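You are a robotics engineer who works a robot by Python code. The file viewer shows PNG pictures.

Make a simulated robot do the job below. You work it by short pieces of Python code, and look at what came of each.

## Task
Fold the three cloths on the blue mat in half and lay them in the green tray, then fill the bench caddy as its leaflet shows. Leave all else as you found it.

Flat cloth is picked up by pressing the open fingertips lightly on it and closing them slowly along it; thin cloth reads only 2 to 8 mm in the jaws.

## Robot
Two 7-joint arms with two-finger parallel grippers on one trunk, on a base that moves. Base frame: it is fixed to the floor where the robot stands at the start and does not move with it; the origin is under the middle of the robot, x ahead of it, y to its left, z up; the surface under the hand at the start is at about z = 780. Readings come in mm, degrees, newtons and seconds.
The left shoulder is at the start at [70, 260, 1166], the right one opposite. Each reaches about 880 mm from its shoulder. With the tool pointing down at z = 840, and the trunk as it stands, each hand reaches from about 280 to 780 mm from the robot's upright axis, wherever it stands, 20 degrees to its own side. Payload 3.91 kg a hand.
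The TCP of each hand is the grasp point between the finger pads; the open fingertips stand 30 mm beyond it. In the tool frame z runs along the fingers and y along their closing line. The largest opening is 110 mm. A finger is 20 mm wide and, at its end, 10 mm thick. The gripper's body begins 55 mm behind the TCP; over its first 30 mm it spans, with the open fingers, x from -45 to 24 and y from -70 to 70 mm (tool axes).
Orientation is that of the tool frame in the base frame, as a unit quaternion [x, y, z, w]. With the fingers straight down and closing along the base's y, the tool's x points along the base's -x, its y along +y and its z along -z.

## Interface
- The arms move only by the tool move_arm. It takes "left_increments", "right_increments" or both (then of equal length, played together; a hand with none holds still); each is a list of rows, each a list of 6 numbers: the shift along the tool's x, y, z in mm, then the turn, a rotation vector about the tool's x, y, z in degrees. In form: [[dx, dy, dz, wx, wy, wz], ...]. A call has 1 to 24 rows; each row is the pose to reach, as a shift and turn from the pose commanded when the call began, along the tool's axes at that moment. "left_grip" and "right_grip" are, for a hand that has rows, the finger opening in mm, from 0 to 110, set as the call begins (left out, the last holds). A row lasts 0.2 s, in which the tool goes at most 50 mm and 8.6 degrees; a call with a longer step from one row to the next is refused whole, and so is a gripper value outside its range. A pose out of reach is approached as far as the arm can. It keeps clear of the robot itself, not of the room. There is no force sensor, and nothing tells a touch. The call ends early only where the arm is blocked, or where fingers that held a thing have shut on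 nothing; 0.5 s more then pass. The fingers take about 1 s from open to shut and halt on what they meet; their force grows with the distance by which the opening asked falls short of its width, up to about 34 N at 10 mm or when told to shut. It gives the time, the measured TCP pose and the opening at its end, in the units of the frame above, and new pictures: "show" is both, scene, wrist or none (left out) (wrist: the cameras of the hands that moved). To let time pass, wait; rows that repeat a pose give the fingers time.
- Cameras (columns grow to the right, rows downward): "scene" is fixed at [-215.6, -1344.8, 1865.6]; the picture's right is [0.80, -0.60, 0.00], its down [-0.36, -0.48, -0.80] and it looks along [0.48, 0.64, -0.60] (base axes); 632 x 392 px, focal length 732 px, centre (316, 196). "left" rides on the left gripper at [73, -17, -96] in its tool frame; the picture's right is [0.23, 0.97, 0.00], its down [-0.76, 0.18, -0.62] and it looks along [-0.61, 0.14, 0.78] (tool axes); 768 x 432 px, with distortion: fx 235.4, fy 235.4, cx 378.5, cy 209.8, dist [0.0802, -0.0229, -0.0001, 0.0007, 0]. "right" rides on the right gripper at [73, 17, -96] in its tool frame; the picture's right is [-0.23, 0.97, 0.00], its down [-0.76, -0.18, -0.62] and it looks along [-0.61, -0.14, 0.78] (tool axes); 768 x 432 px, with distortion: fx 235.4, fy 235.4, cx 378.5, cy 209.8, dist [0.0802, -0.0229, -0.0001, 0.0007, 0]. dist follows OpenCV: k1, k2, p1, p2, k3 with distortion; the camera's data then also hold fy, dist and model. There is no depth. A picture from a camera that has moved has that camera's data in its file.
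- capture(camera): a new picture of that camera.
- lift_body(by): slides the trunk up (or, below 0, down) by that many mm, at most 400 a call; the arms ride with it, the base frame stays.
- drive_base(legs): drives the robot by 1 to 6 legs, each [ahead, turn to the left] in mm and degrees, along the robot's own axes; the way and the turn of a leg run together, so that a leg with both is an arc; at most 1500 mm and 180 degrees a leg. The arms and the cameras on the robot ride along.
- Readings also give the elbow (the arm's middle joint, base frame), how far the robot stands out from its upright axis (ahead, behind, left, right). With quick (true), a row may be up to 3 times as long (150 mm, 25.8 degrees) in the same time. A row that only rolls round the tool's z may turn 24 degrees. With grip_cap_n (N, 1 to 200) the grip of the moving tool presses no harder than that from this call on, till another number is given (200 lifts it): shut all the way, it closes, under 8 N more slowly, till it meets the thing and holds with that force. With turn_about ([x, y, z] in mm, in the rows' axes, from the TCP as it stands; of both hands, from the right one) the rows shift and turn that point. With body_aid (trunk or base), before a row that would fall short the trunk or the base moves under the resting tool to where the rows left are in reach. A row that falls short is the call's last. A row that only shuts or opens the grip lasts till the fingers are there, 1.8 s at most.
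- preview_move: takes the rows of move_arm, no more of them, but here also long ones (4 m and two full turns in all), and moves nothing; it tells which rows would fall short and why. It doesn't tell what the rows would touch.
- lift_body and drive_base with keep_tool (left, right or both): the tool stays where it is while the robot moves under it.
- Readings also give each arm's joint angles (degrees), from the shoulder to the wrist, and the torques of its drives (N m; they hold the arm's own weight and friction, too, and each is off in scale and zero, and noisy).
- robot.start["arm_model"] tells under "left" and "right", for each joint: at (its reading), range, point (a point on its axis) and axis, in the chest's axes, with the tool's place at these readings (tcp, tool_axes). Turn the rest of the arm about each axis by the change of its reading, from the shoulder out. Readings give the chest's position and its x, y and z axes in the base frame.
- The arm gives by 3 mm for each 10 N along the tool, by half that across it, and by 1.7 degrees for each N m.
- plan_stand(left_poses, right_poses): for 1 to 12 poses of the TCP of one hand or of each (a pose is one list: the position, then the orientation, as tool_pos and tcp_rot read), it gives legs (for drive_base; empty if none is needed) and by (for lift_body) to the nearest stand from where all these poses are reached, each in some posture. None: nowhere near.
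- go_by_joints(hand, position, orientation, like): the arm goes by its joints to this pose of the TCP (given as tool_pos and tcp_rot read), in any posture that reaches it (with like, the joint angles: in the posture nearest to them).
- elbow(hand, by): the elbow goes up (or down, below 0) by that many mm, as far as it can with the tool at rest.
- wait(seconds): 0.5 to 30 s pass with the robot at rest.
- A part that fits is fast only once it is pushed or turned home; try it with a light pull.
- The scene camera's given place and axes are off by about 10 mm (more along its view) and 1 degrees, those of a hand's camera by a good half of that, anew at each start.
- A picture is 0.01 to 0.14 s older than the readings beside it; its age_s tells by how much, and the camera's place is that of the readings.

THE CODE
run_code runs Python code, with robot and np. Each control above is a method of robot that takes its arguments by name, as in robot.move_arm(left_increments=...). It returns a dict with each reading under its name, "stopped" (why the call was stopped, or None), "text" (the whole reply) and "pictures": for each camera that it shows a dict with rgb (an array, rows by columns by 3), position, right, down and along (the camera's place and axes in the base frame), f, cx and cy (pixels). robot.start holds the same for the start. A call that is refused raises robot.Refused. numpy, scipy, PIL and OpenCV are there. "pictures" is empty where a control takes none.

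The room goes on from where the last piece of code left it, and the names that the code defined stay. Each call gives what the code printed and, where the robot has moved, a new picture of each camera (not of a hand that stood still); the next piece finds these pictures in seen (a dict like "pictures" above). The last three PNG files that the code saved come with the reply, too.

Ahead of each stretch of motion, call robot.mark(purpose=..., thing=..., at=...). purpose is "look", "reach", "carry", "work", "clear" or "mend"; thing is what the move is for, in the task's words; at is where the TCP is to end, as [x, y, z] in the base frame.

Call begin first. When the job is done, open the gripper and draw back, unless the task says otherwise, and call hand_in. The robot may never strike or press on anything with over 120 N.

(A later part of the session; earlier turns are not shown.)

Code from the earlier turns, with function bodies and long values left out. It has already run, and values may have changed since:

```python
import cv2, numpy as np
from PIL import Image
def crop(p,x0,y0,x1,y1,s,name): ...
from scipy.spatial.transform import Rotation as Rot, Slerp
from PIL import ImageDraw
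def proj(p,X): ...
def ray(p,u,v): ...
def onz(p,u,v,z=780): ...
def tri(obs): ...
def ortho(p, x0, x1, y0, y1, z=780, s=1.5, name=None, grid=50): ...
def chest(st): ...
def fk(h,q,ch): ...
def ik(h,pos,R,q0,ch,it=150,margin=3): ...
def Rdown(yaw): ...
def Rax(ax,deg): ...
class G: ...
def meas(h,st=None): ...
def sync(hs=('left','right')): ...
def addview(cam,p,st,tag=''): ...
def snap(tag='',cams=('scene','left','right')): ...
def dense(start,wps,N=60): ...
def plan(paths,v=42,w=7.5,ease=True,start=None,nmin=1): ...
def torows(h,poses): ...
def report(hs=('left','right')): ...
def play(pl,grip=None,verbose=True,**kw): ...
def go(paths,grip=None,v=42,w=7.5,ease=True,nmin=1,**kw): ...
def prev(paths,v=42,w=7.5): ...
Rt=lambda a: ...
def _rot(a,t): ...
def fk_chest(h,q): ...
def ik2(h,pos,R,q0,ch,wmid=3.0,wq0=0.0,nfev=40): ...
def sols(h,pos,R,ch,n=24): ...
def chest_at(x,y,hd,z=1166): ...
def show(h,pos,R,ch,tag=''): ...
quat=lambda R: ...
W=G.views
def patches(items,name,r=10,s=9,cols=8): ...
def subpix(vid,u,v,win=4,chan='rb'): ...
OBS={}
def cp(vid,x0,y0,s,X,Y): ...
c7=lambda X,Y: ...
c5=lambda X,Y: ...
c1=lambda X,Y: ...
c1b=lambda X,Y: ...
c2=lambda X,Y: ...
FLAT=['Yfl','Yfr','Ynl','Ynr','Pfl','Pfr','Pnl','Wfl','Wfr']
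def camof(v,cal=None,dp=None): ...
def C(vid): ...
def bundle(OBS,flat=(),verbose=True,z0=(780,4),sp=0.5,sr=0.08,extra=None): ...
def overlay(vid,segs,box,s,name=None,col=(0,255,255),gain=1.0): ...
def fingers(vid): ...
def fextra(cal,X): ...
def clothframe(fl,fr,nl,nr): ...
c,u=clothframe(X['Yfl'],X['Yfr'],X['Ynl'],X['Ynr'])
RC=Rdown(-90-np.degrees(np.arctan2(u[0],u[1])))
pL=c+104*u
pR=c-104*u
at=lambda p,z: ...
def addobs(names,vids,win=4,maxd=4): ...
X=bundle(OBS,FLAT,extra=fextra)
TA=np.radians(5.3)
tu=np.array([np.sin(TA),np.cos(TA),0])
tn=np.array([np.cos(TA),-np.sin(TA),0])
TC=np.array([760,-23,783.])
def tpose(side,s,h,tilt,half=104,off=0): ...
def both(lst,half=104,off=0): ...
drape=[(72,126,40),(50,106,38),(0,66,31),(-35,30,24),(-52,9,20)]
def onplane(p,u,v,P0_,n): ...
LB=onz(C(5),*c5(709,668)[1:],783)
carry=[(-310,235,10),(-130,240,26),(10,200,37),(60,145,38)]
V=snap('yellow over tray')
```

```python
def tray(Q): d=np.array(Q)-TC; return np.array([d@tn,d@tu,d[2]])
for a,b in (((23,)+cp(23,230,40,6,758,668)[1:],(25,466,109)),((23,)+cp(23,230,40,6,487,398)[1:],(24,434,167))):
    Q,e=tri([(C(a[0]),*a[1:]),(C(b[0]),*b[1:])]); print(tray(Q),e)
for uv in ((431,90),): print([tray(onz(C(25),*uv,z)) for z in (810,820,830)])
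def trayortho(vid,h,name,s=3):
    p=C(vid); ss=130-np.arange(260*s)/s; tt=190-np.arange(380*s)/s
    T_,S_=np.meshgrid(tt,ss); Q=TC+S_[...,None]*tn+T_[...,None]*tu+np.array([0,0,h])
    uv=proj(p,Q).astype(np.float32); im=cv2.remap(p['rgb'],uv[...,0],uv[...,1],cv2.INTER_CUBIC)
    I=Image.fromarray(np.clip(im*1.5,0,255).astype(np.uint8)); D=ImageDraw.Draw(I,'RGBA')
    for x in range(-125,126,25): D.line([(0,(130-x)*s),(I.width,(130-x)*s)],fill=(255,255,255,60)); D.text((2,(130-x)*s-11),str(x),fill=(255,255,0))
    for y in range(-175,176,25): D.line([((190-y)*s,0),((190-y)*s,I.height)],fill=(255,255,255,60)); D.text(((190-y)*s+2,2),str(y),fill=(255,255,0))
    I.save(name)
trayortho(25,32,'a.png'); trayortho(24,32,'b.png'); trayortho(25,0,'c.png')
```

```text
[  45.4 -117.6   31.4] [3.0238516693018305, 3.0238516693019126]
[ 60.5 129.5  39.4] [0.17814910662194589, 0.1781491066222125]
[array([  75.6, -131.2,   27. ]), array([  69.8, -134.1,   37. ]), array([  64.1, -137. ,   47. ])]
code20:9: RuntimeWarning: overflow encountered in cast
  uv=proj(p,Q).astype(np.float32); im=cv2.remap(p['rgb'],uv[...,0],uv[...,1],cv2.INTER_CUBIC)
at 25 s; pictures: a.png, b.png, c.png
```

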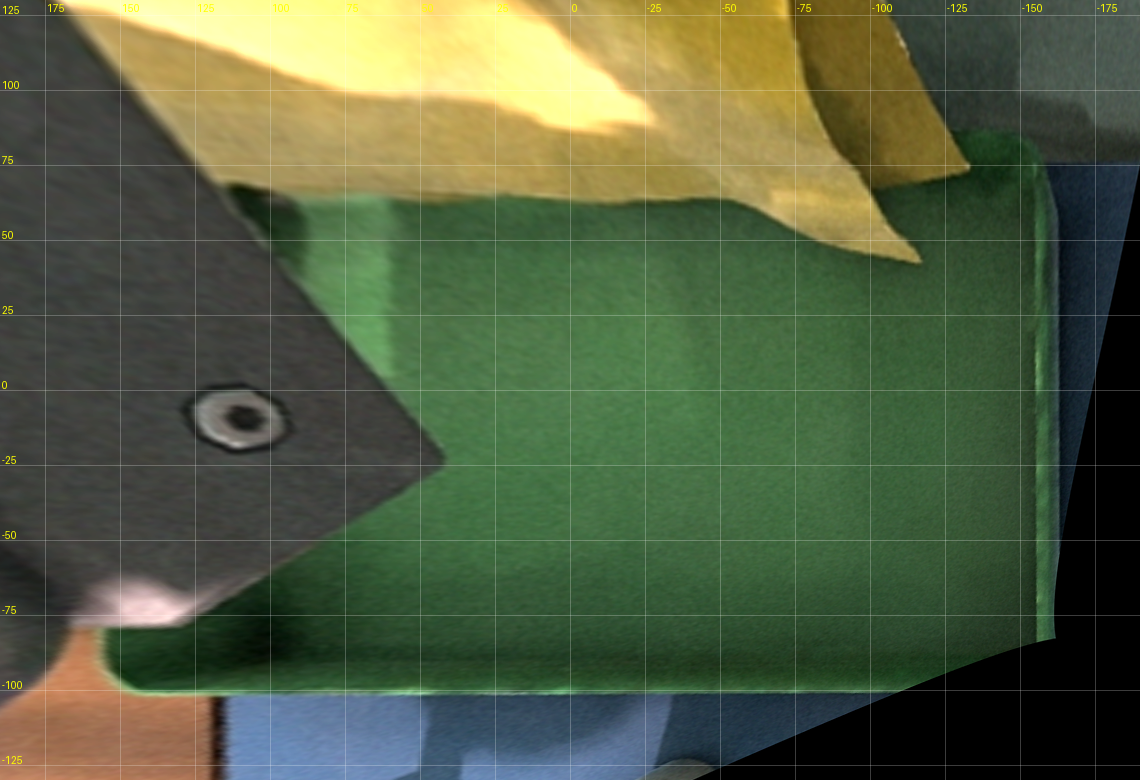

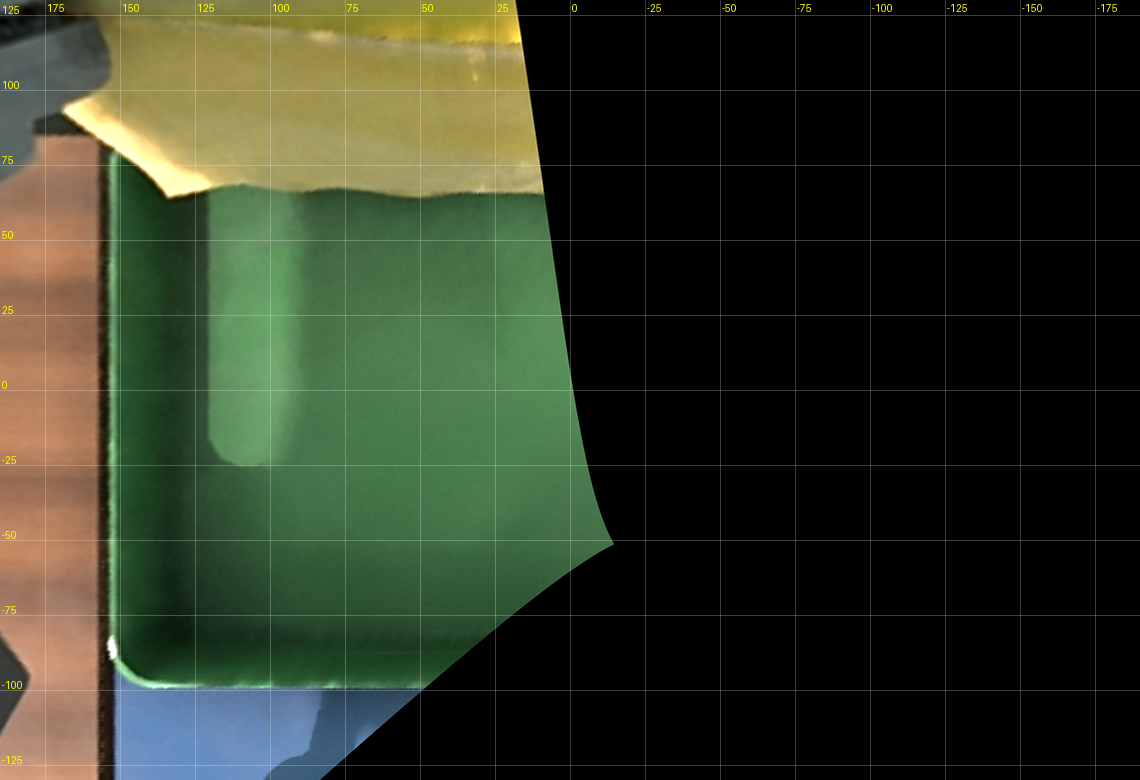

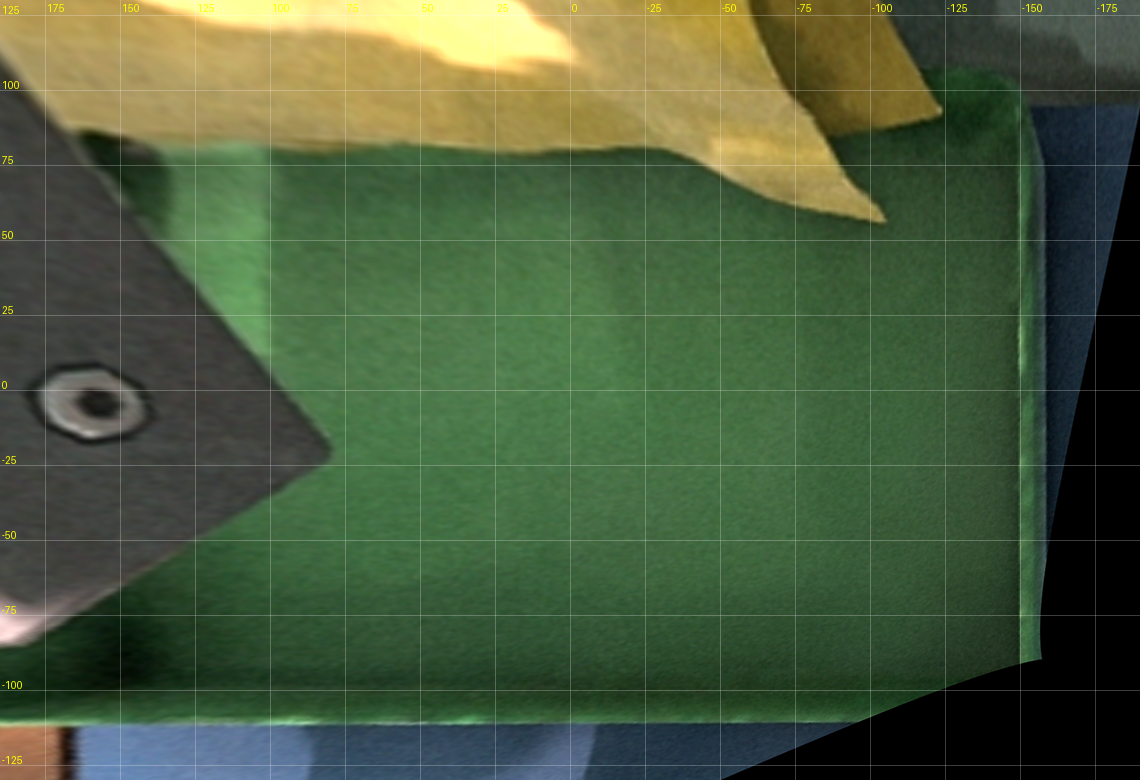

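```python
drape=[(68,113,38),(42,103,36),(5,80,31),(-35,44,25),(-58,9,20)]
go(both(drape),v=[14,12,14,16,14])
V=snap('yellow laid')
crop(V['scene'],230,40,420,220,6,'c.png'); trayortho(V['right']['id'],2,'a.png')
```

```text
left pos [701.5  86.9 820.5] err [-0.1  0.   0.3] rerr 0.1 open 2.4 q [89.7, 1.4, -119.1, 55.0, -53.0, 0.1, -126.4] tq [23.49, -0.53, 5.14, -1.97, 0.25, -0.32, 0.19]
right pos [ 682.4 -121.   818.9] err [-0.  -0.7 -1.3] rerr 0.1 open 2.2 q [89.8, 6.3, -116.4, 63.3, -57.7, -6.7, 65.1] tq [24.56, -0.27, 5.56, -1.55, 0.32, -0.27, 0.04]
t 28.4 chest [0.2, -0.2, 1174.2] base [-4.2, 0.1, -0.2] stopped None
views {'scene': 26, 'left': 27, 'right': 28}
at 28 s; pictures: scene, right, left, c.png, a.png
```

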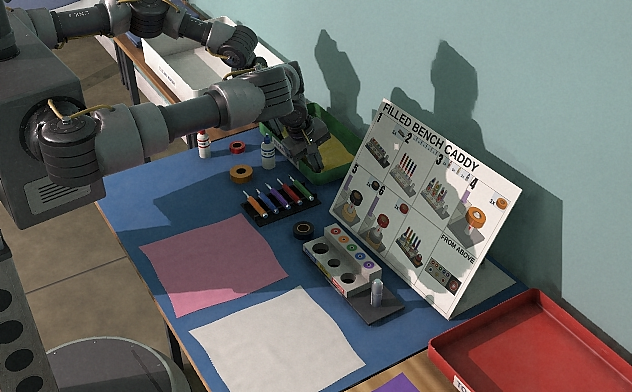

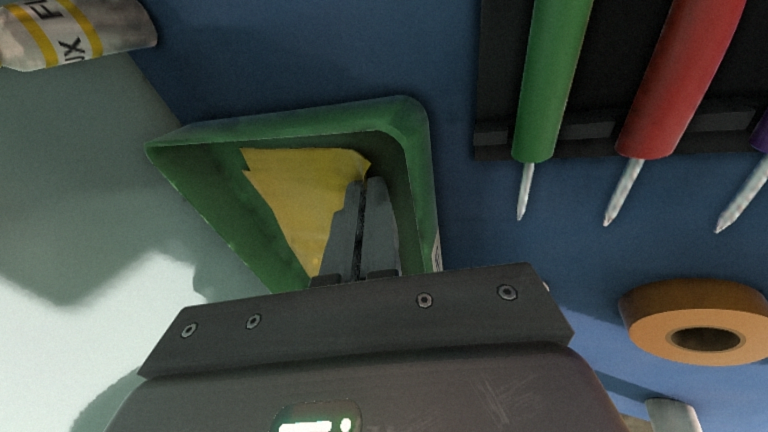

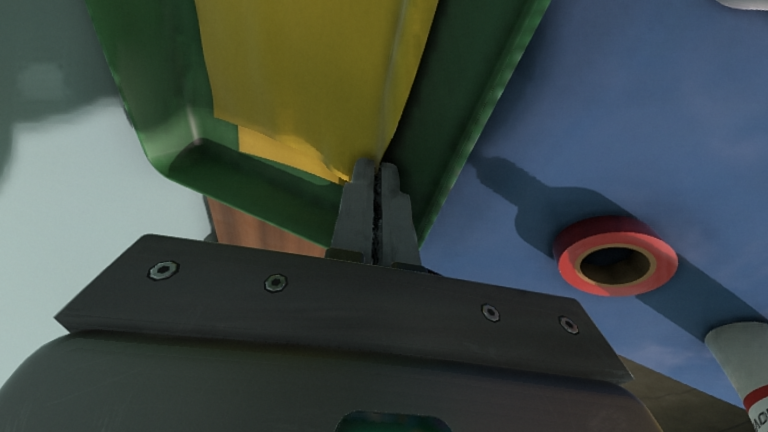

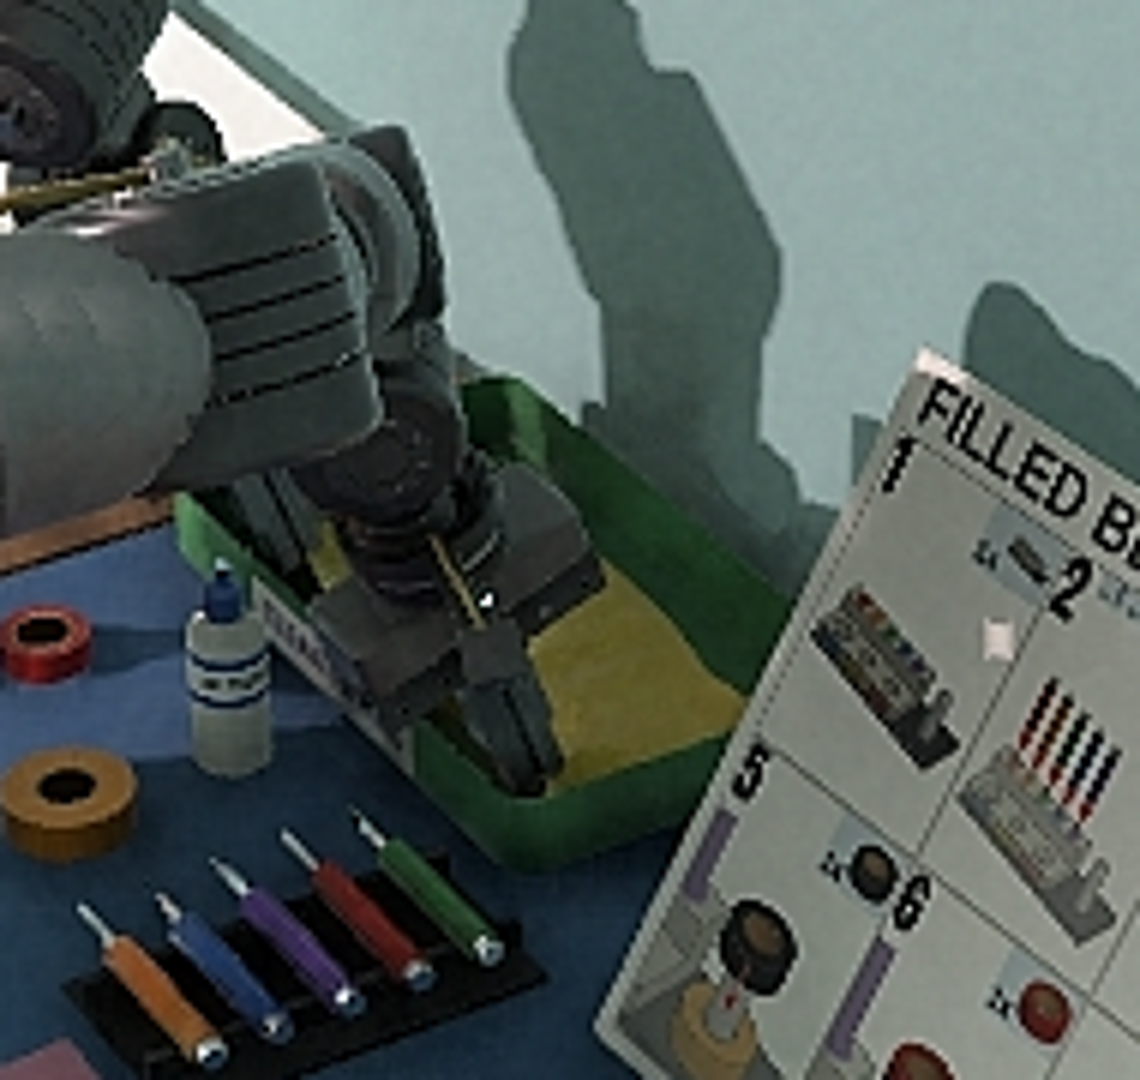

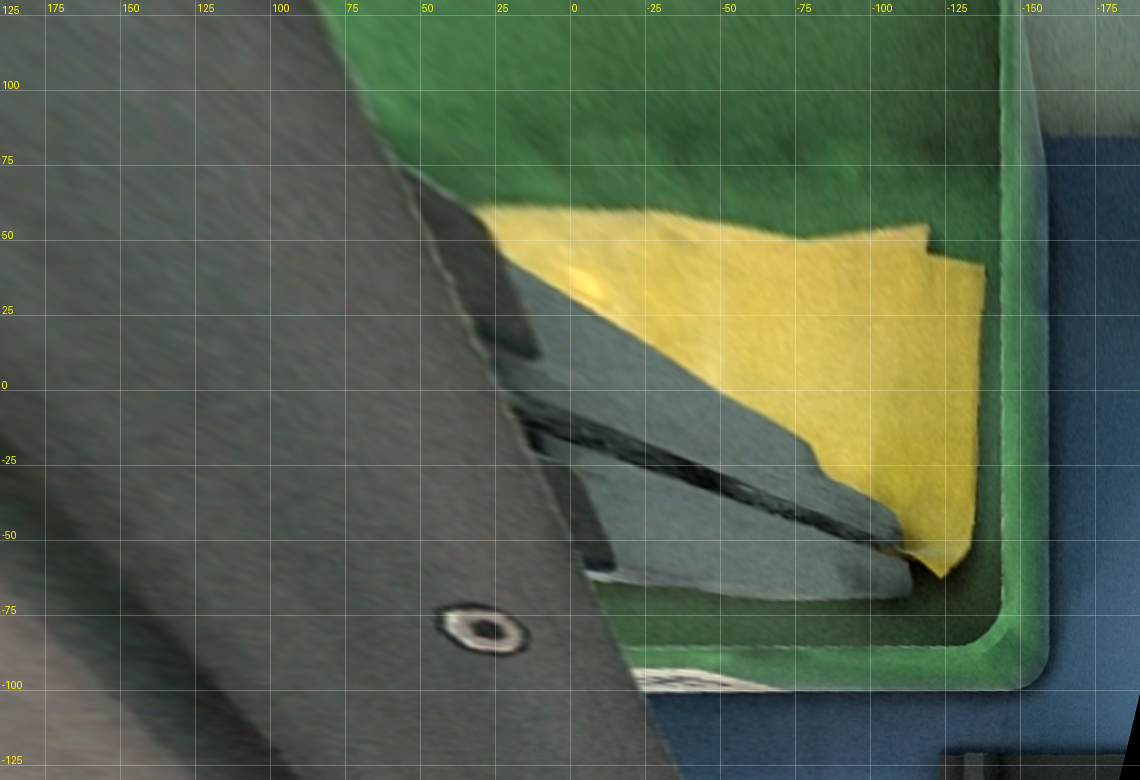

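```python
for vid,pts,k in ((15,[(153,159),(527,234)],('Yfl','Ynl')),(16,[(188,192),(584,118)],('Yfr','Ynr'))):
    for uv,kk in zip(pts,k):
        Q=onz(C(vid),*subpix(vid,*uv),780); print(vid,kk,Q-X[kk])
robot.mark(purpose='clear',thing='yellow cloth',at=[float(x) for x in tpose(1,-100,150,15)[0]])
play({h:[G.cmd[h]] for h in ('left','right')},grip={'left':20,'right':20},verbose=False)
go(both([(-63,45,20),(-100,150,15)]),v=[18,36])
V=snap('yellow released')
crop(V['scene'],230,40,420,220,6,'c.png'); trayortho(V['right']['id'],2,'a.png'); trayortho(V['left']['id'],2,'b.png')
```

```text
15 Yfl [-5.5 -0.1 -0.3]
15 Ynl [9.5 0.2 0.2]
16 Yfr [-13.4  -0.3   0.5]
16 Ynr [ 7.  -0.2  0.1]
left pos [663.   90.8 961.9] err [ 0.7  0.3 -0.1] rerr 0.2 open 20.2 q [104.8, 6.3, -111.9, 70.1, -67.7, 7.7, -119.8] tq [22.39, -0.36, 6.22, -2.56, 0.21, -0.15, 0.17]
right pos [ 643.5 -117.4  960.9] err [ 0.4 -0.8 -1.1] rerr 0.3 open 20.2 q [106.0, 9.8, -112.2, 77.7, -69.8, 5.3, 73.8] tq [23.26, -0.41, 6.45, -2.13, 0.18, 0.02, 0.02]
t 31.3 chest [0.6, -0.1, 1173.7] base [-4.2, 0.1, -0.2] stopped None
views {'scene': 29, 'left': 30, 'right': 31}
at 31 s; pictures: scene, right, left, c.png, a.png, b.png
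```

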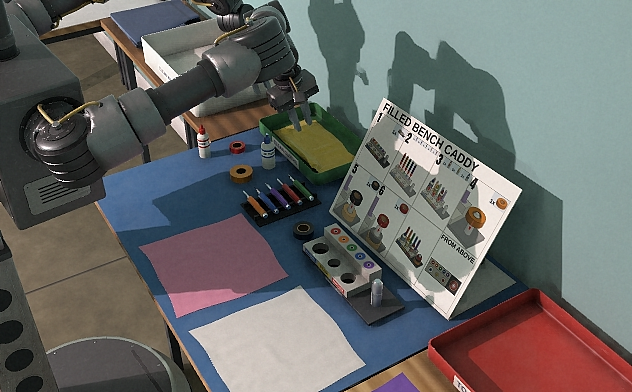

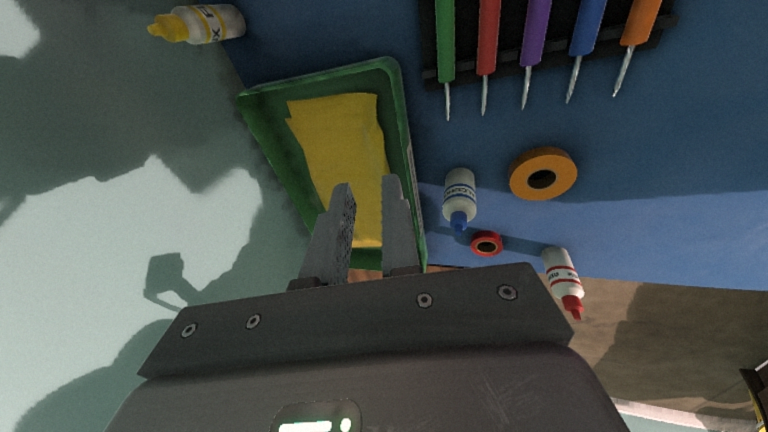

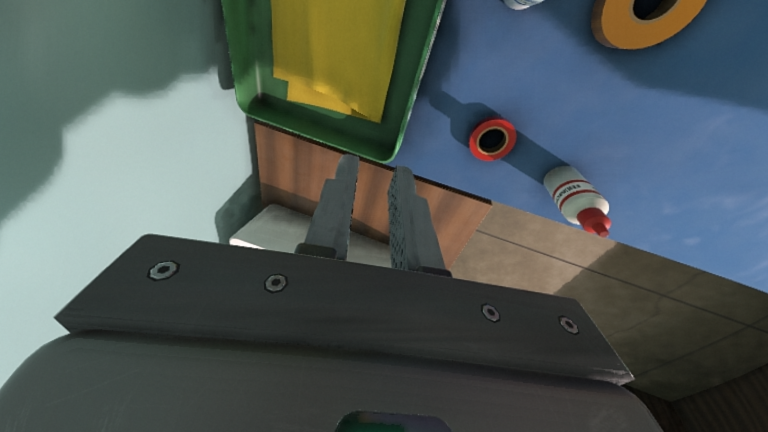

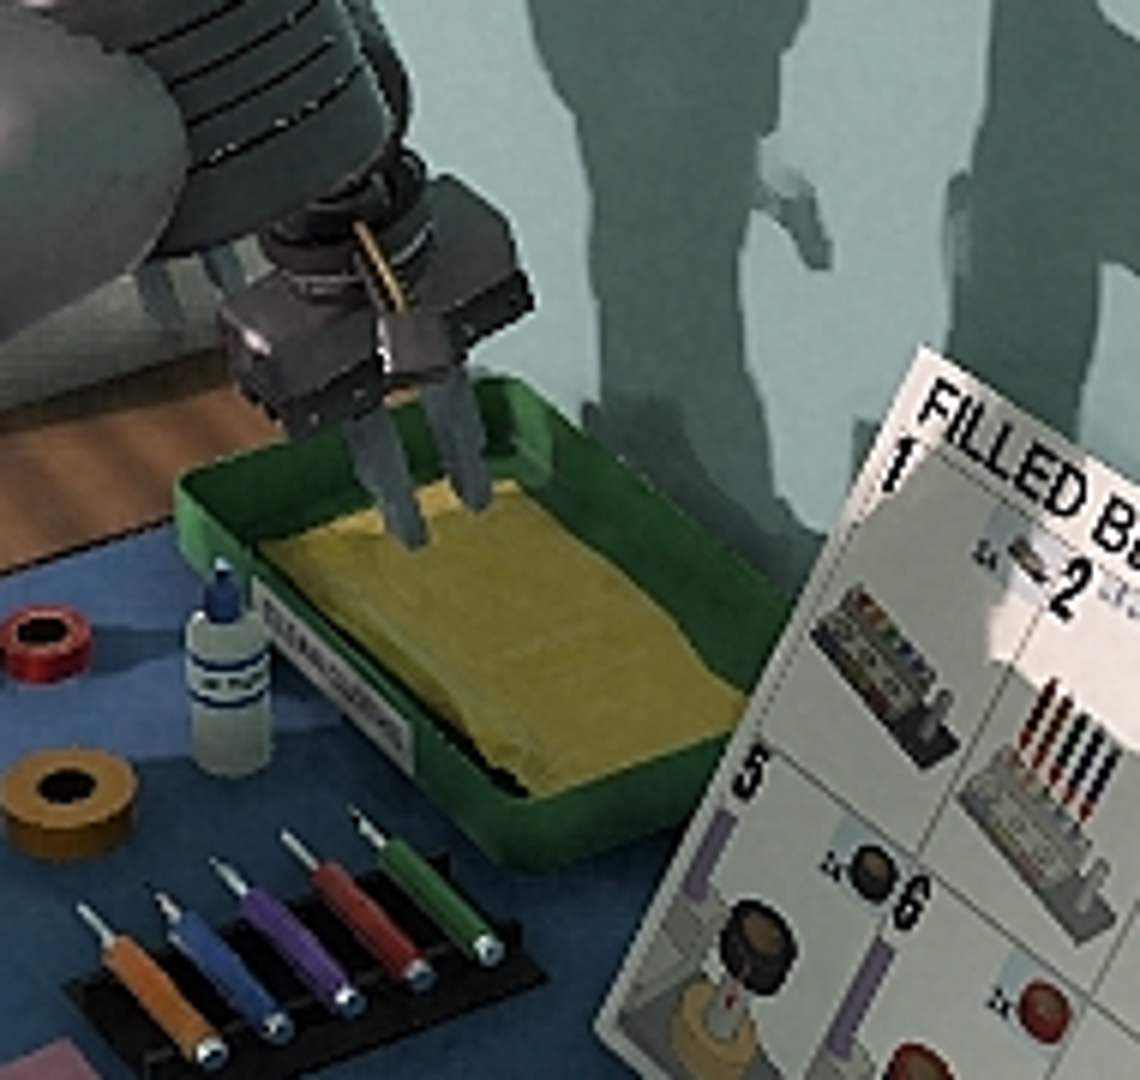

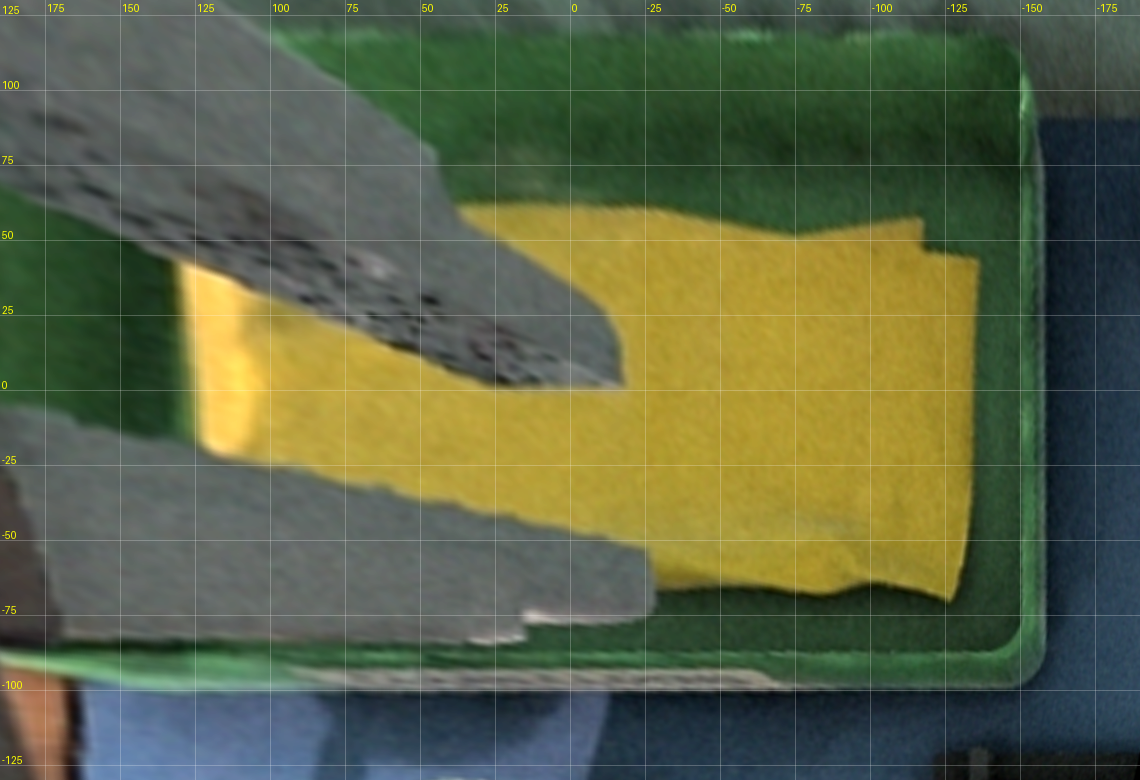

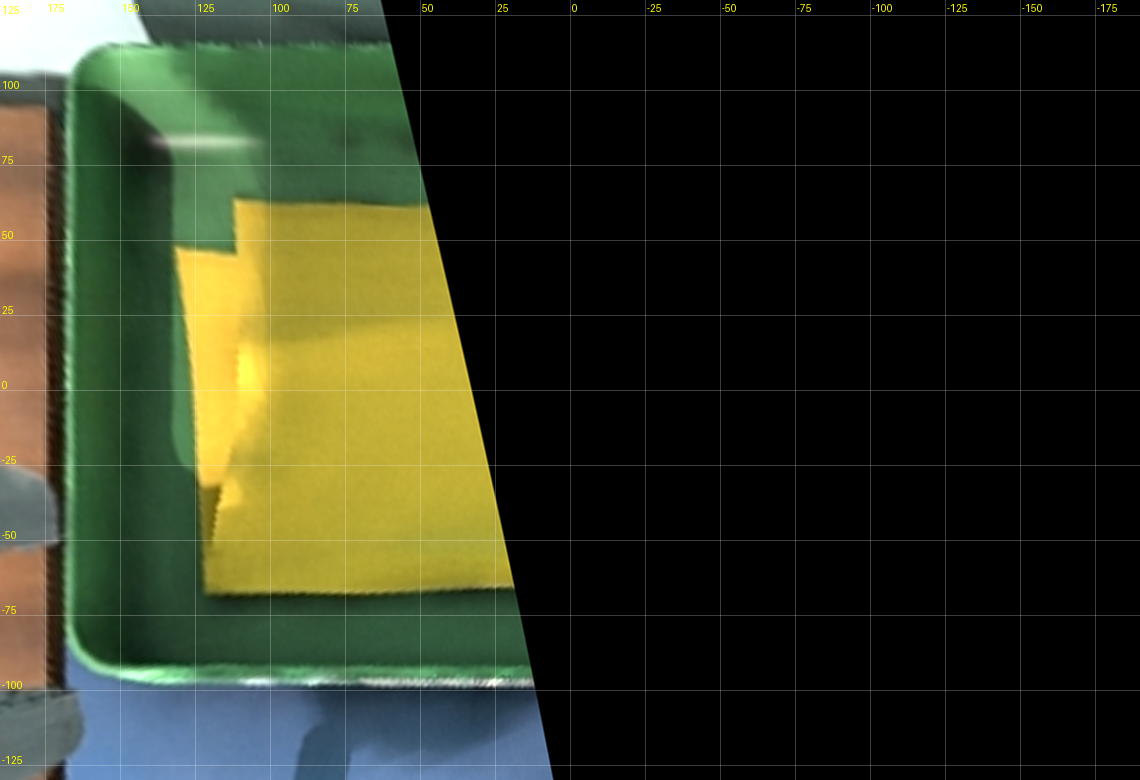

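```python
for vid in (9,12,15,18,10,13,16,19):
    p,R=W[vid]['tool']; print(vid,W[vid]['cam'],p,'tilt of closing line (deg, + = near finger higher) %.2f'%np.degrees(np.arcsin(R[2,1])),'x tilt %.2f'%np.degrees(np.arcsin(R[2,0])), G.dp.get(vid))
# pink and white corners
OBS['Pnr']=[(20,*subpix(20,176,317,3))]; OBS['Wnl']=[(20,*subpix(20,189,331,3))]
for k in ('Pnr','Wnl'): X[k]=onz(C(20),*OBS[k][0][1:],780); print(k,X[k])
patches([('Pnr',*OBS['Pnr'][0]),('Wnl',*OBS['Wnl'][0])],'a.png')
cP,uP=clothframe(X['Pfl'],X['Pfr'],X['Pnl'],X['Pnr'])
ortho(C(20),120,480,-720,-80,z=780,s=2.2,name='b.png',grid=25)
RP=Rdown(-90-np.degrees(np.arctan2(uP[0],uP[1])))
for hd in (-25,-35):
    c_=chest_at(0,0,hd)
    for z in (810,990):
        show('left',at(cP+104*uP,z),RP,c_,hd); show('right',at(cP-104*uP,z),RP,c_,hd)
```

```text
9 left [340.5 142.9 815.3] tilt of closing line (deg, + = near finger higher) -0.09 x tilt 0.24 [ 0.  -0.1 -0.4 -0.   0.  -0. ]
12 left [340.2 143.  811.7] tilt of closing line (deg, + = near finger higher) -0.25 x tilt 0.07 None
15 left [339.6 142.5 811.6] tilt of closing line (deg, + = near finger higher) 0.08 x tilt -0.08 None
18 left [338.5 142.7 811.7] tilt of closing line (deg, + = near finger higher) -0.08 x tilt 0.08 None
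10 right [321.3 -63.9 816. ] tilt of closing line (deg, + = near finger higher) 0.33 x tilt -0.15 [ 0.4 -0.3 -0.1 -0.  -0.  -0. ]
13 right [320.9 -64.5 811.1] tilt of closing line (deg, + = near finger higher) 0.08 x tilt -0.08 None
16 right [320.1 -64.1 811.2] tilt of closing line (deg, + = near finger higher) 0.01 x tilt -0.16 None
19 right [320.7 -63.8 811.2] tilt of closing line (deg, + = near finger higher) 0.01 x tilt -0.16 None
Pnr [ 160.3 -358.   780. ]
Wnl [ 161.7 -403.9  780. ]
centre [ 302.9 -251.1  779.7] width 251.10148539840583 depth 254.0948043556124 angle 7.73899868602077 8.103043128761808
-25 left [ 316.9 -148.1  810. ] 1
      16 [  94.2   -6.8 -115.6  114.6  -64.4   -6.7  -43.8] [ 480.2  -16.6 1180.1]
-25 right [ 288.9 -354.2  810. ] 1
      19 [  94.7   27.2 -119.1  122.2  -64.7  -10.4   74.4] [ 207.  -547.2 1179.5]
-25 left [ 316.9 -148.1  990. ] 1
      20 [ 122.    -2.6 -105.3  122.9  -58.6   18.1  -36.5] [ 446.8   27.2 1358.8]
-25 right [ 288.9 -354.2  990. ] 1
      13 [ 123.4   28.6 -117.   130.8  -63.8   15.8   81.6] [ 155.4 -532.3 1344.6]
-35 left [ 316.9 -148.1  810. ] 1
      20 [  94.9    1.1 -118.2  123.8  -63.5  -11.   -33.8] [ 505.3  -60.4 1183.6]
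-35 right [ 288.9 -354.2  810. ] 1
      21 [  94.9   15.2 -117.9  112.1  -63.4   -5.3   67.3] [ 171.4 -525.8 1183.4]
-35 left [ 316.9 -148.1  990. ] 1
      12 [ 122.9    5.7 -107.2  132.5  -58.1   15.5  -26.6] [ 476.3   -5.4 1364.7]
-35 right [ 288.9 -354.2  990. ] 1
      22 [ 121.3   16.8 -115.2  120.2  -61.9   18.4   74. ] [ 125.5 -505.9 1347.3]
at 31 s; pictures: a.png, b.png
```

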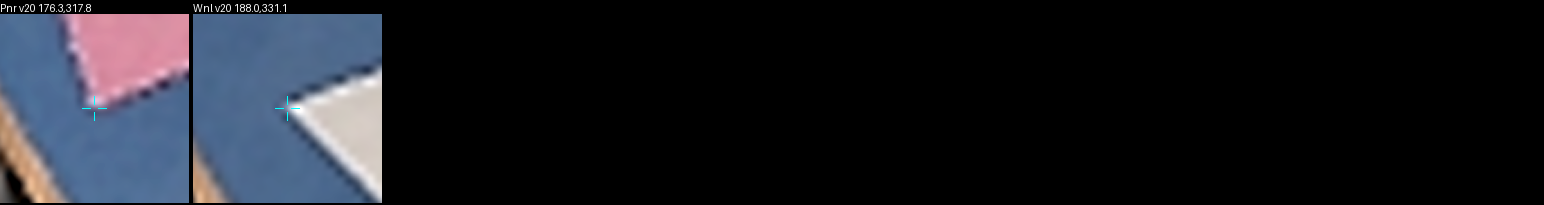

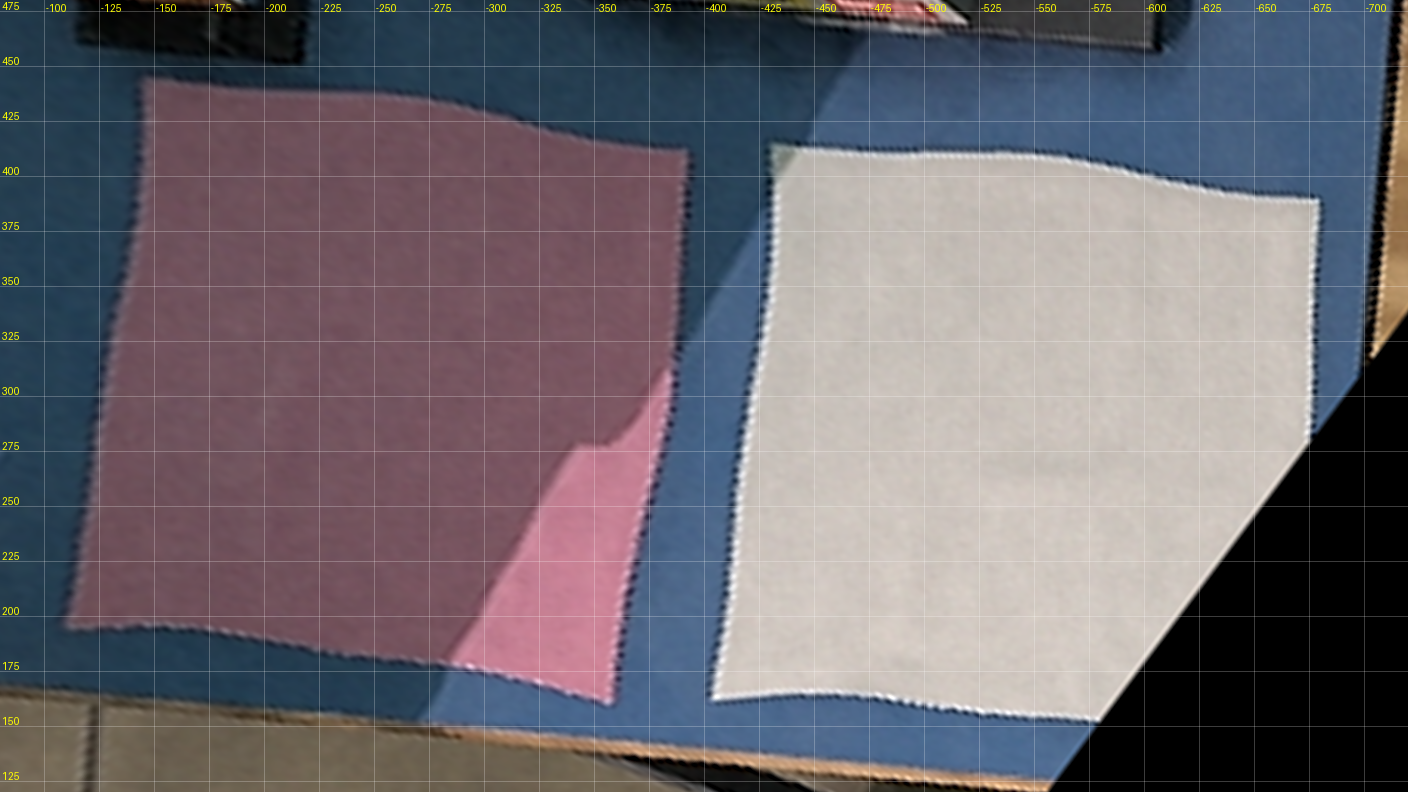

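```python
Rz=lambda d: Rax([0,0,1],d)
pL=cP+104*uP; pR=cP-104*uP
tgt={'left':(at(pL,915),RP),'right':(at(pR,915),RP)}
pre={h:(Rz(30)@p,Rz(30)@R) for h,(p,R) in tgt.items()}
print(pre['left'][0],pre['right'][0])
paths={'left':[(np.array([520,60,960.]),Rax(tu,-6)@Rdown(-82)),pre['left']],'right':[(np.array([540,-140,955.]),Rax(tu,-6)@Rdown(-82)),pre['right']]}
r=prev(paths)
```

```text
[348.5  30.2 915. ] [ 427.3 -162.3  915. ]
9 rows: every row is in reach
at 31 s; pictures: scene
```

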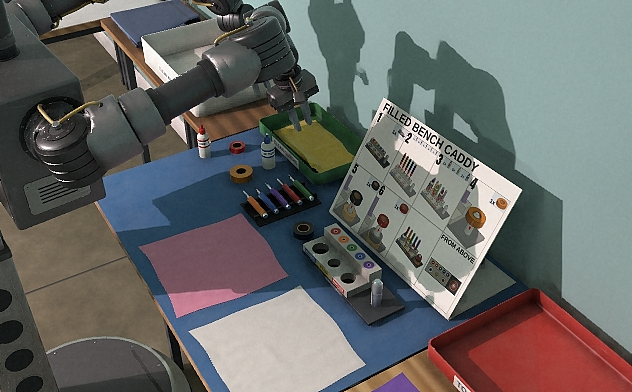

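```python
robot.mark(purpose='reach',thing='pink cloth',at=[float(x) for x in at(pL,810)])
go(paths,grip={'left':34,'right':34},v=44)
r=robot.drive_base(legs=[[0,-30]]); G.st=r; sync(); report()
V=snap('over pink')
it=addobs(['Pfl','Pnl'],[V['left']['id']],4,12)+addobs(['Pfr','Pnr','Wfl','Wnl','Pfl'],[V['right']['id']],4,12)
patches(it,'a.png')
```

```text
left pos [348.7  30.2 914.5] err [ 0.2 -0.  -0.5] rerr 0.2 open 34.3 q [104.9, 0.2, -105.5, 126.1, -68.9, 3.0, -33.1] tq [15.75, 1.39, 6.51, -0.2, -0.03, 0.12, 0.06]
right pos [ 427.4 -162.   914.5] err [ 0.1  0.3 -0.5] rerr 0.1 open 34.2 q [106.7, 23.0, -113.0, 123.9, -68.0, 4.0, 76.3] tq [18.48, -1.4, 6.18, -0.84, -0.04, 0.26, 0.06]
t 33.6 chest [0.4, 0.2, 1174.6] base [-4.2, 0.1, -0.2] stopped None
left pos [ 316.6 -148.8  915.2] err [0. 0. 0.] rerr 0.0 open 34.3 q [104.9, 0.3, -105.4, 126.2, -68.9, 3.2, -33.2] tq [15.51, 0.94, 6.46, 0.67, 0.04, -0.03, 0.15]
right pos [ 287.9 -355.5  914. ] err [0. 0. 0.] rerr 0.0 open 34.2 q [106.6, 23.1, -113.0, 123.8, -68.1, 4.0, 76.2] tq [18.85, -0.67, 5.8, -0.28, 0.09, 0.2, 0.05]
t 36.1 chest [0.3, 0.0, 1174.5] base [-1.0, 4.8, -30.3] stopped None
views {'scene': 32, 'left': 33, 'right': 34}
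Pfl 33 shift -0.1 0.4
Pnl 33 shift -1.1 1.1
Pfr 34 shift 1.0 1.2
Pnr 34 shift -1.1 3.9
Wfl 34 shift 2.2 2.4
Wnl 34 shift 0.0 -0.0
Pfl 34 shift 2.6 0.7
at 36 s; pictures: scene, right, left, a.png
```

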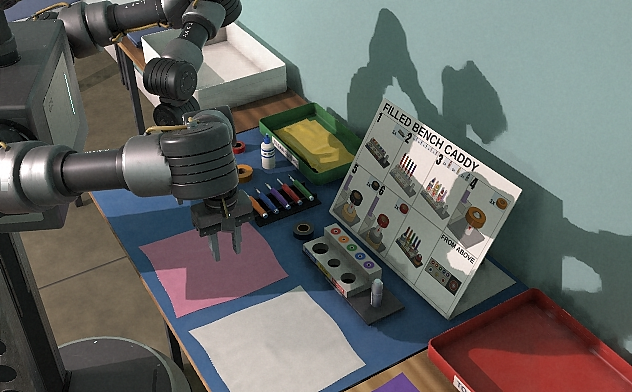

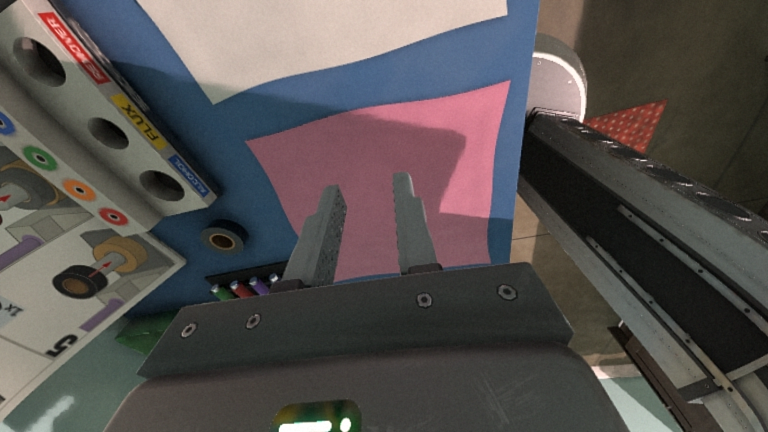

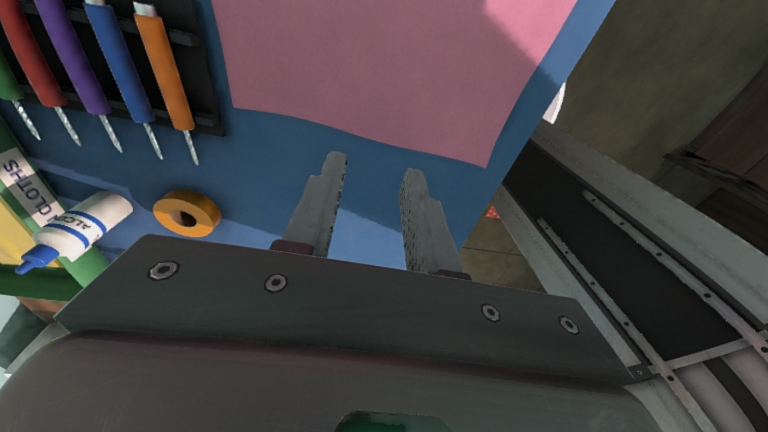

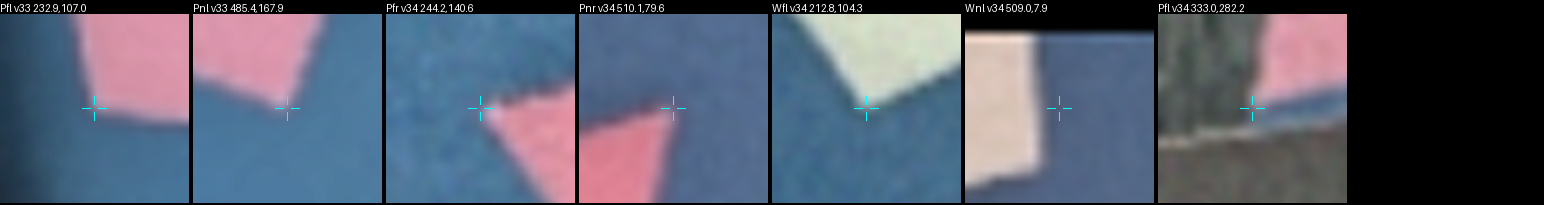

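```python
for k,*o in it[:5]: OBS[k].append(tuple(o))
OBS['Wnl'].append((34,*subpix(34,507,14,4)))
FLAT+=['Pnr','Wnl']
X=bundle(OBS,FLAT,extra=fextra)
cP,uP=clothframe(X['Pfl'],X['Pfr'],X['Pnl'],X['Pnr'])
RP=Rdown(-90-np.degrees(np.arctan2(uP[0],uP[1])))
pL=cP+104*uP; pR=cP-104*uP
def tilt(h): R=meas(h)[1]; return np.degrees(np.arcsin(R[2,1])),np.degrees(np.arcsin(R[2,0]))
print('tilt',tilt('left'),tilt('right'))
robot.mark(purpose='reach',thing='pink cloth',at=[float(x) for x in at(pL,810)])
go({'left':[(at(pL,840),RP),(at(pL,817),RP),(at(pL,808.5),RP)],'right':[(at(pR,840),RP),(at(pR,817),RP),(at(pR,808.5),RP)]},v=[32,16,5])
print('tilt %.2f %.2f'%tilt('left'),'%.2f %.2f'%tilt('right'))
V=snap('press pink')
```

```text
scene [7.22, 4.54, -6.24, -0.19, -0.69, 0.25] sd [4.91, 3.97, 4.44, 0.14, 0.17, 0.14]
left [-0.99, 5.06, 1.5, -0.07, -0.05, -0.28] sd [0.76, 0.64, 0.75, 0.19, 0.18, 0.12]
right [10.26, 9.61, -3.84, -0.12, 0.04, -0.67] sd [0.64, 0.46, 0.65, 0.17, 0.11, 0.1]
z 780.1762530285837 0.9642274472337624
view 1 17 rms 0.42 []
view 6 2 rms 0.21 []
view 7 15 rms 0.37 []
view 5 24 rms 0.59 [('tb', np.float64(2.1))]
view 9 2 rms 0.14 []
view 10 4 rms 0.10 []
view 2 15 rms 0.25 []
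view 33 2 rms 0.28 []
view 34 4 rms 0.15 []
view 20 2 rms 0.27 []
centre [ 303.  -250.5  780.2] width 250.01846873525687 depth 253.35553651565485 angle 7.7226262535136225 8.33339975174567
tilt (np.float64(0.075274180424005), np.float64(0.08638772787935735)) (np.float64(0.17277513390471647), np.float64(-0.15054803920324106))
left pos [ 317.  -147.4  811.6] err [0.  0.  3.1] rerr 0.2 open 34.2 q [91.5, -1.6, -114.9, 118.6, -67.1, -10.4, -40.0] tq [13.03, -1.55, 4.71, 1.09, 0.39, 0.07, 0.11]
right pos [ 289.3 -353.5  811.1] err [0.3 0.  2.6] rerr 0.1 open 34.2 q [93.7, 20.6, -118.8, 116.1, -63.6, -8.4, 70.3] tq [16.88, -1.33, 4.23, 0.25, 0.23, 0.23, 0.06]
t 37.8 chest [-0.7, 0.4, 1175.3] base [-1.0, 4.8, -30.3] stopped None
tilt -0.09 0.08 0.00 -0.00
views {'scene': 35, 'left': 36, 'right': 37}
at 38 s; pictures: scene, right, left
```

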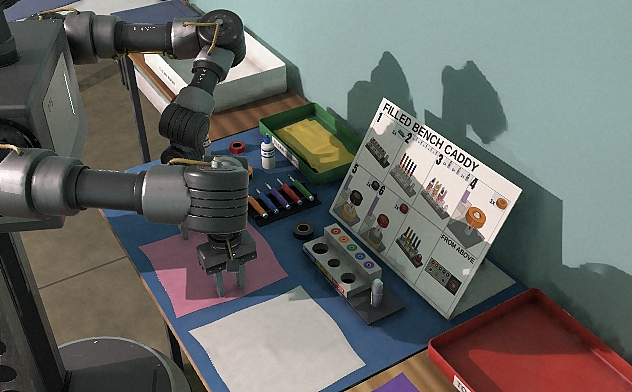

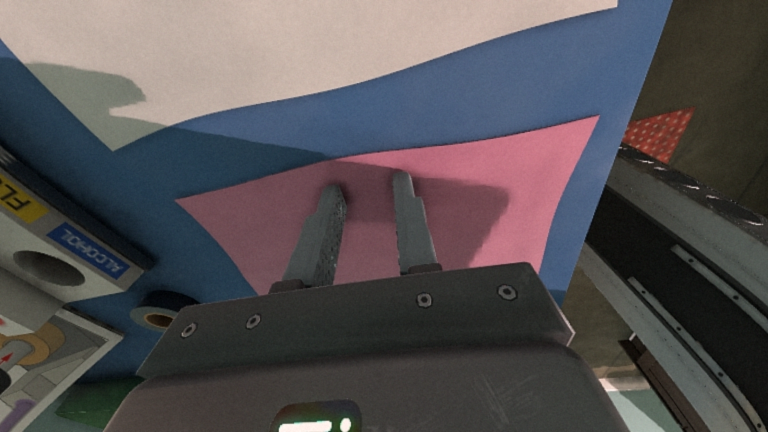

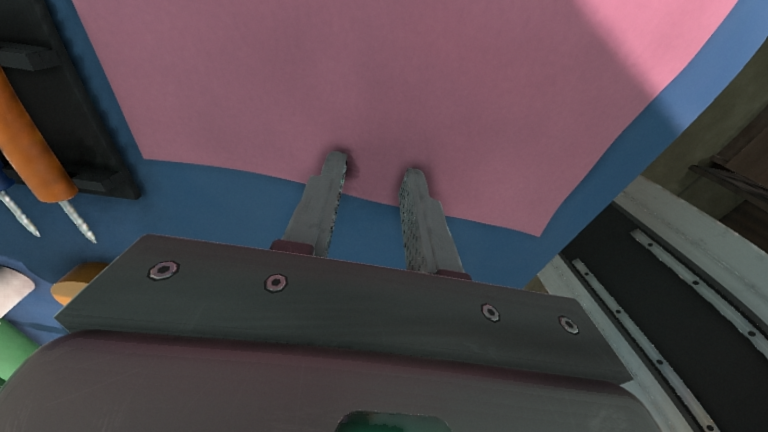

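```python
robot.mark(purpose='work',thing='pink cloth',at=[float(x) for x in at(pL,810)])
play({h:[G.cmd[h]]*9 for h in ('left','right')},grip={'left':0,'right':0},grip_cap_n=7.5)
V=snap('pinch pink')
def cornermove(vid,names,r=22):
    out={}
    for k in names:
        uv=proj(C(vid),X[k]); im=W[vid]['rgb'].astype(np.float32); g=im[...,0]-0.3*im[...,2]
        x0,y0=int(max(uv[0]-2*r,0)),int(max(uv[1]-r,0)); sub=g[y0:y0+2*r,x0:x0+4*r]
        c_=cv2.goodFeaturesToTrack(np.ascontiguousarray(sub),1,0.1,5,blockSize=5)[0,0]+[x0,y0]
        Q=onz(C(vid),*subpix(vid,*c_),780.2); out[k]=Q; print(k,Q-X[k])
    return out
cornermove(V['left']['id'],['Pfl','Pnl']); cornermove(V['right']['id'],['Pfr','Pnr'])
```

```text
left pos [ 316.4 -147.8  811.6] err [-0.6 -0.4  3.1] rerr 0.2 open 2.6 q [91.5, -1.8, -114.8, 118.5, -67.3, -10.2, -39.6] tq [13.85, -0.93, 4.92, 1.42, 0.16, 0.19, 0.15]
right pos [ 288.7 -352.9  811.1] err [-0.3  0.6  2.6] rerr 0.3 open 2.4 q [93.7, 20.5, -118.7, 116.4, -63.9, -8.7, 70.6] tq [17.72, -0.54, 4.35, 0.31, -0.3, 0.21, 0.08]
t 42.4 chest [-0.4, 0.4, 1174.9] base [-1.0, 4.8, -30.3] stopped None
views {'scene': 38, 'left': 39, 'right': 40}
Pfl [-15.6   4.    0.5]
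Pnl [ 7.1 -1.  -0.2]
Pfr [-10.9   4.2  -0.2]
Pnr [12.3 -2.9  0.1]
at 42 s; pictures: scene, right, left
```

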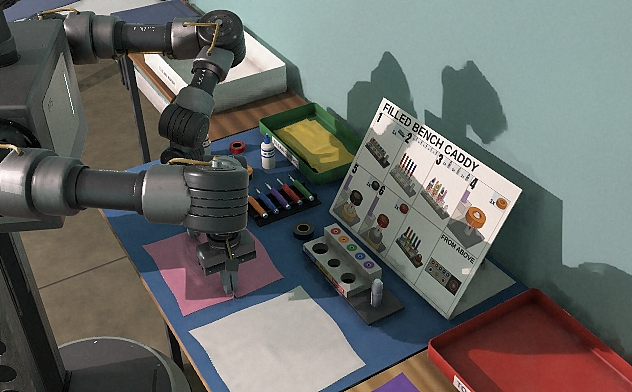

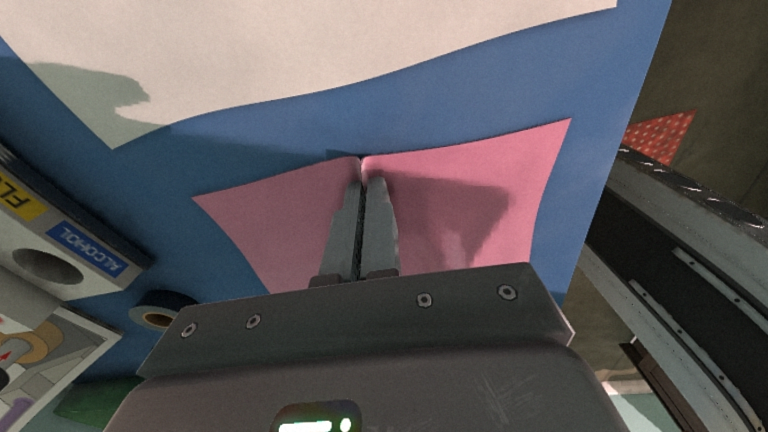

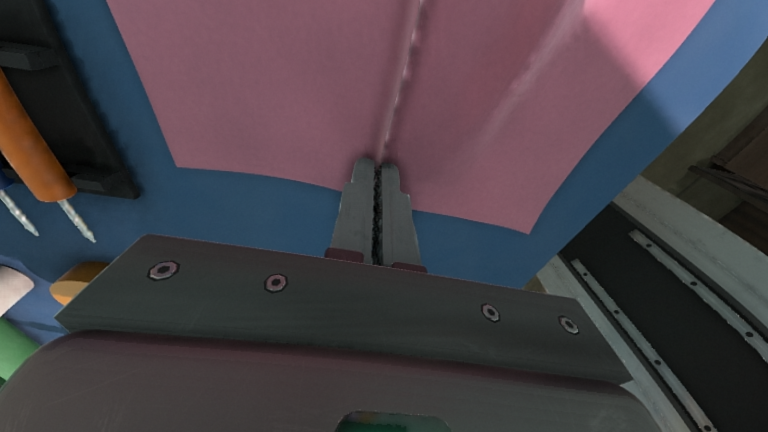

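```python
def pairplan(wps,v=38,w=7,half=104):
    """wps: centre poses; the hands ride at +-half along the tool's -x"""
    (pl_,Rl),(pr_,Rr)=G.cmd['left'],G.cmd['right']
    c0=((pl_+pr_)/2,Rl)
    pl=plan({'c':wps},v,w,start={'c':c0})['c']; K=len(pl)
    oL=Rl.T@(pl_-c0[0]); o1=np.array([-half,0,0.]); dR=Rot.from_matrix(Rl.T@Rr).as_rotvec()
    out={'left':[],'right':[]}
    for i,(p,R) in enumerate(pl):
        a=min(1,(i+1)/max(1,K/2)); o=oL*(1-a)+o1*a
        out['left'].append((p+R@o,R)); out['right'].append((p-R@o,R@Rot.from_rotvec(dR*(1-a)).as_matrix()))
    return out
def prevpl(pl):
    K=len(next(iter(pl.values())))
    if K>24:
        idx=np.round(np.linspace(0,K-1,24)).astype(int); pl={h:[ps[i] for i in idx] for h,ps in pl.items()}
    r=robot.preview_move(**{h+'_increments':torows(h,ps) for h,ps in pl.items()}); print(K,'rows:',r['text']); return 'every row' in r['text']
cpose=lambda s,h,t,off=0: tpose(0,s,h,t,off=off)
def yaw(st=None): A=np.array((st or G.st)['chest axes']); return np.degrees(np.arctan2(A[0,1],A[0,0]))
hd=yaw(); print(hd)
p1,R1=cpose(-320,235,8); mid=(Rz(hd)@p1,Rz(hd)@R1)
pl=pairplan([(at(cP,870),RP),(at(cP+[8,3,0],945),RP),mid],v=[20,28,32],w=6)
if prevpl(pl):
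    robot.mark(purpose='work',thing='pink cloth',at=[float(x) for x in pl['left'][-1][0]])
    play(pl,grip={'left':0,'right':0},grip_cap_n=25)
    V=snap('pink hanging')
```

```text
-30.193333839138614
12 rows: every row is in reach
left pos [ 441.3 -129.8 1048.3] err [-0.5 -0.6  0.6] rerr 0.3 open 2.4 q [123.9, 17.2, -106.0, 122.1, -69.4, 16.5, -80.9] tq [16.07, 0.97, 6.92, -2.84, -0.11, 0.03, 0.14]
right pos [ 320.7 -299.1 1047.6] err [-0.3 -0.5 -0.1] rerr 0.3 open 2.2 q [124.8, 14.1, -105.1, 124.3, -69.0, 17.3, 114.8] tq [16.76, 0.74, 5.54, -2.46, -0.06, 0.01, 0.05]
t 45.4 chest [0.2, -0.6, 1174.1] base [-1.0, 4.8, -30.3] stopped None
views {'scene': 41, 'left': 42, 'right': 43}
at 47 s; pictures: scene, right, left
```

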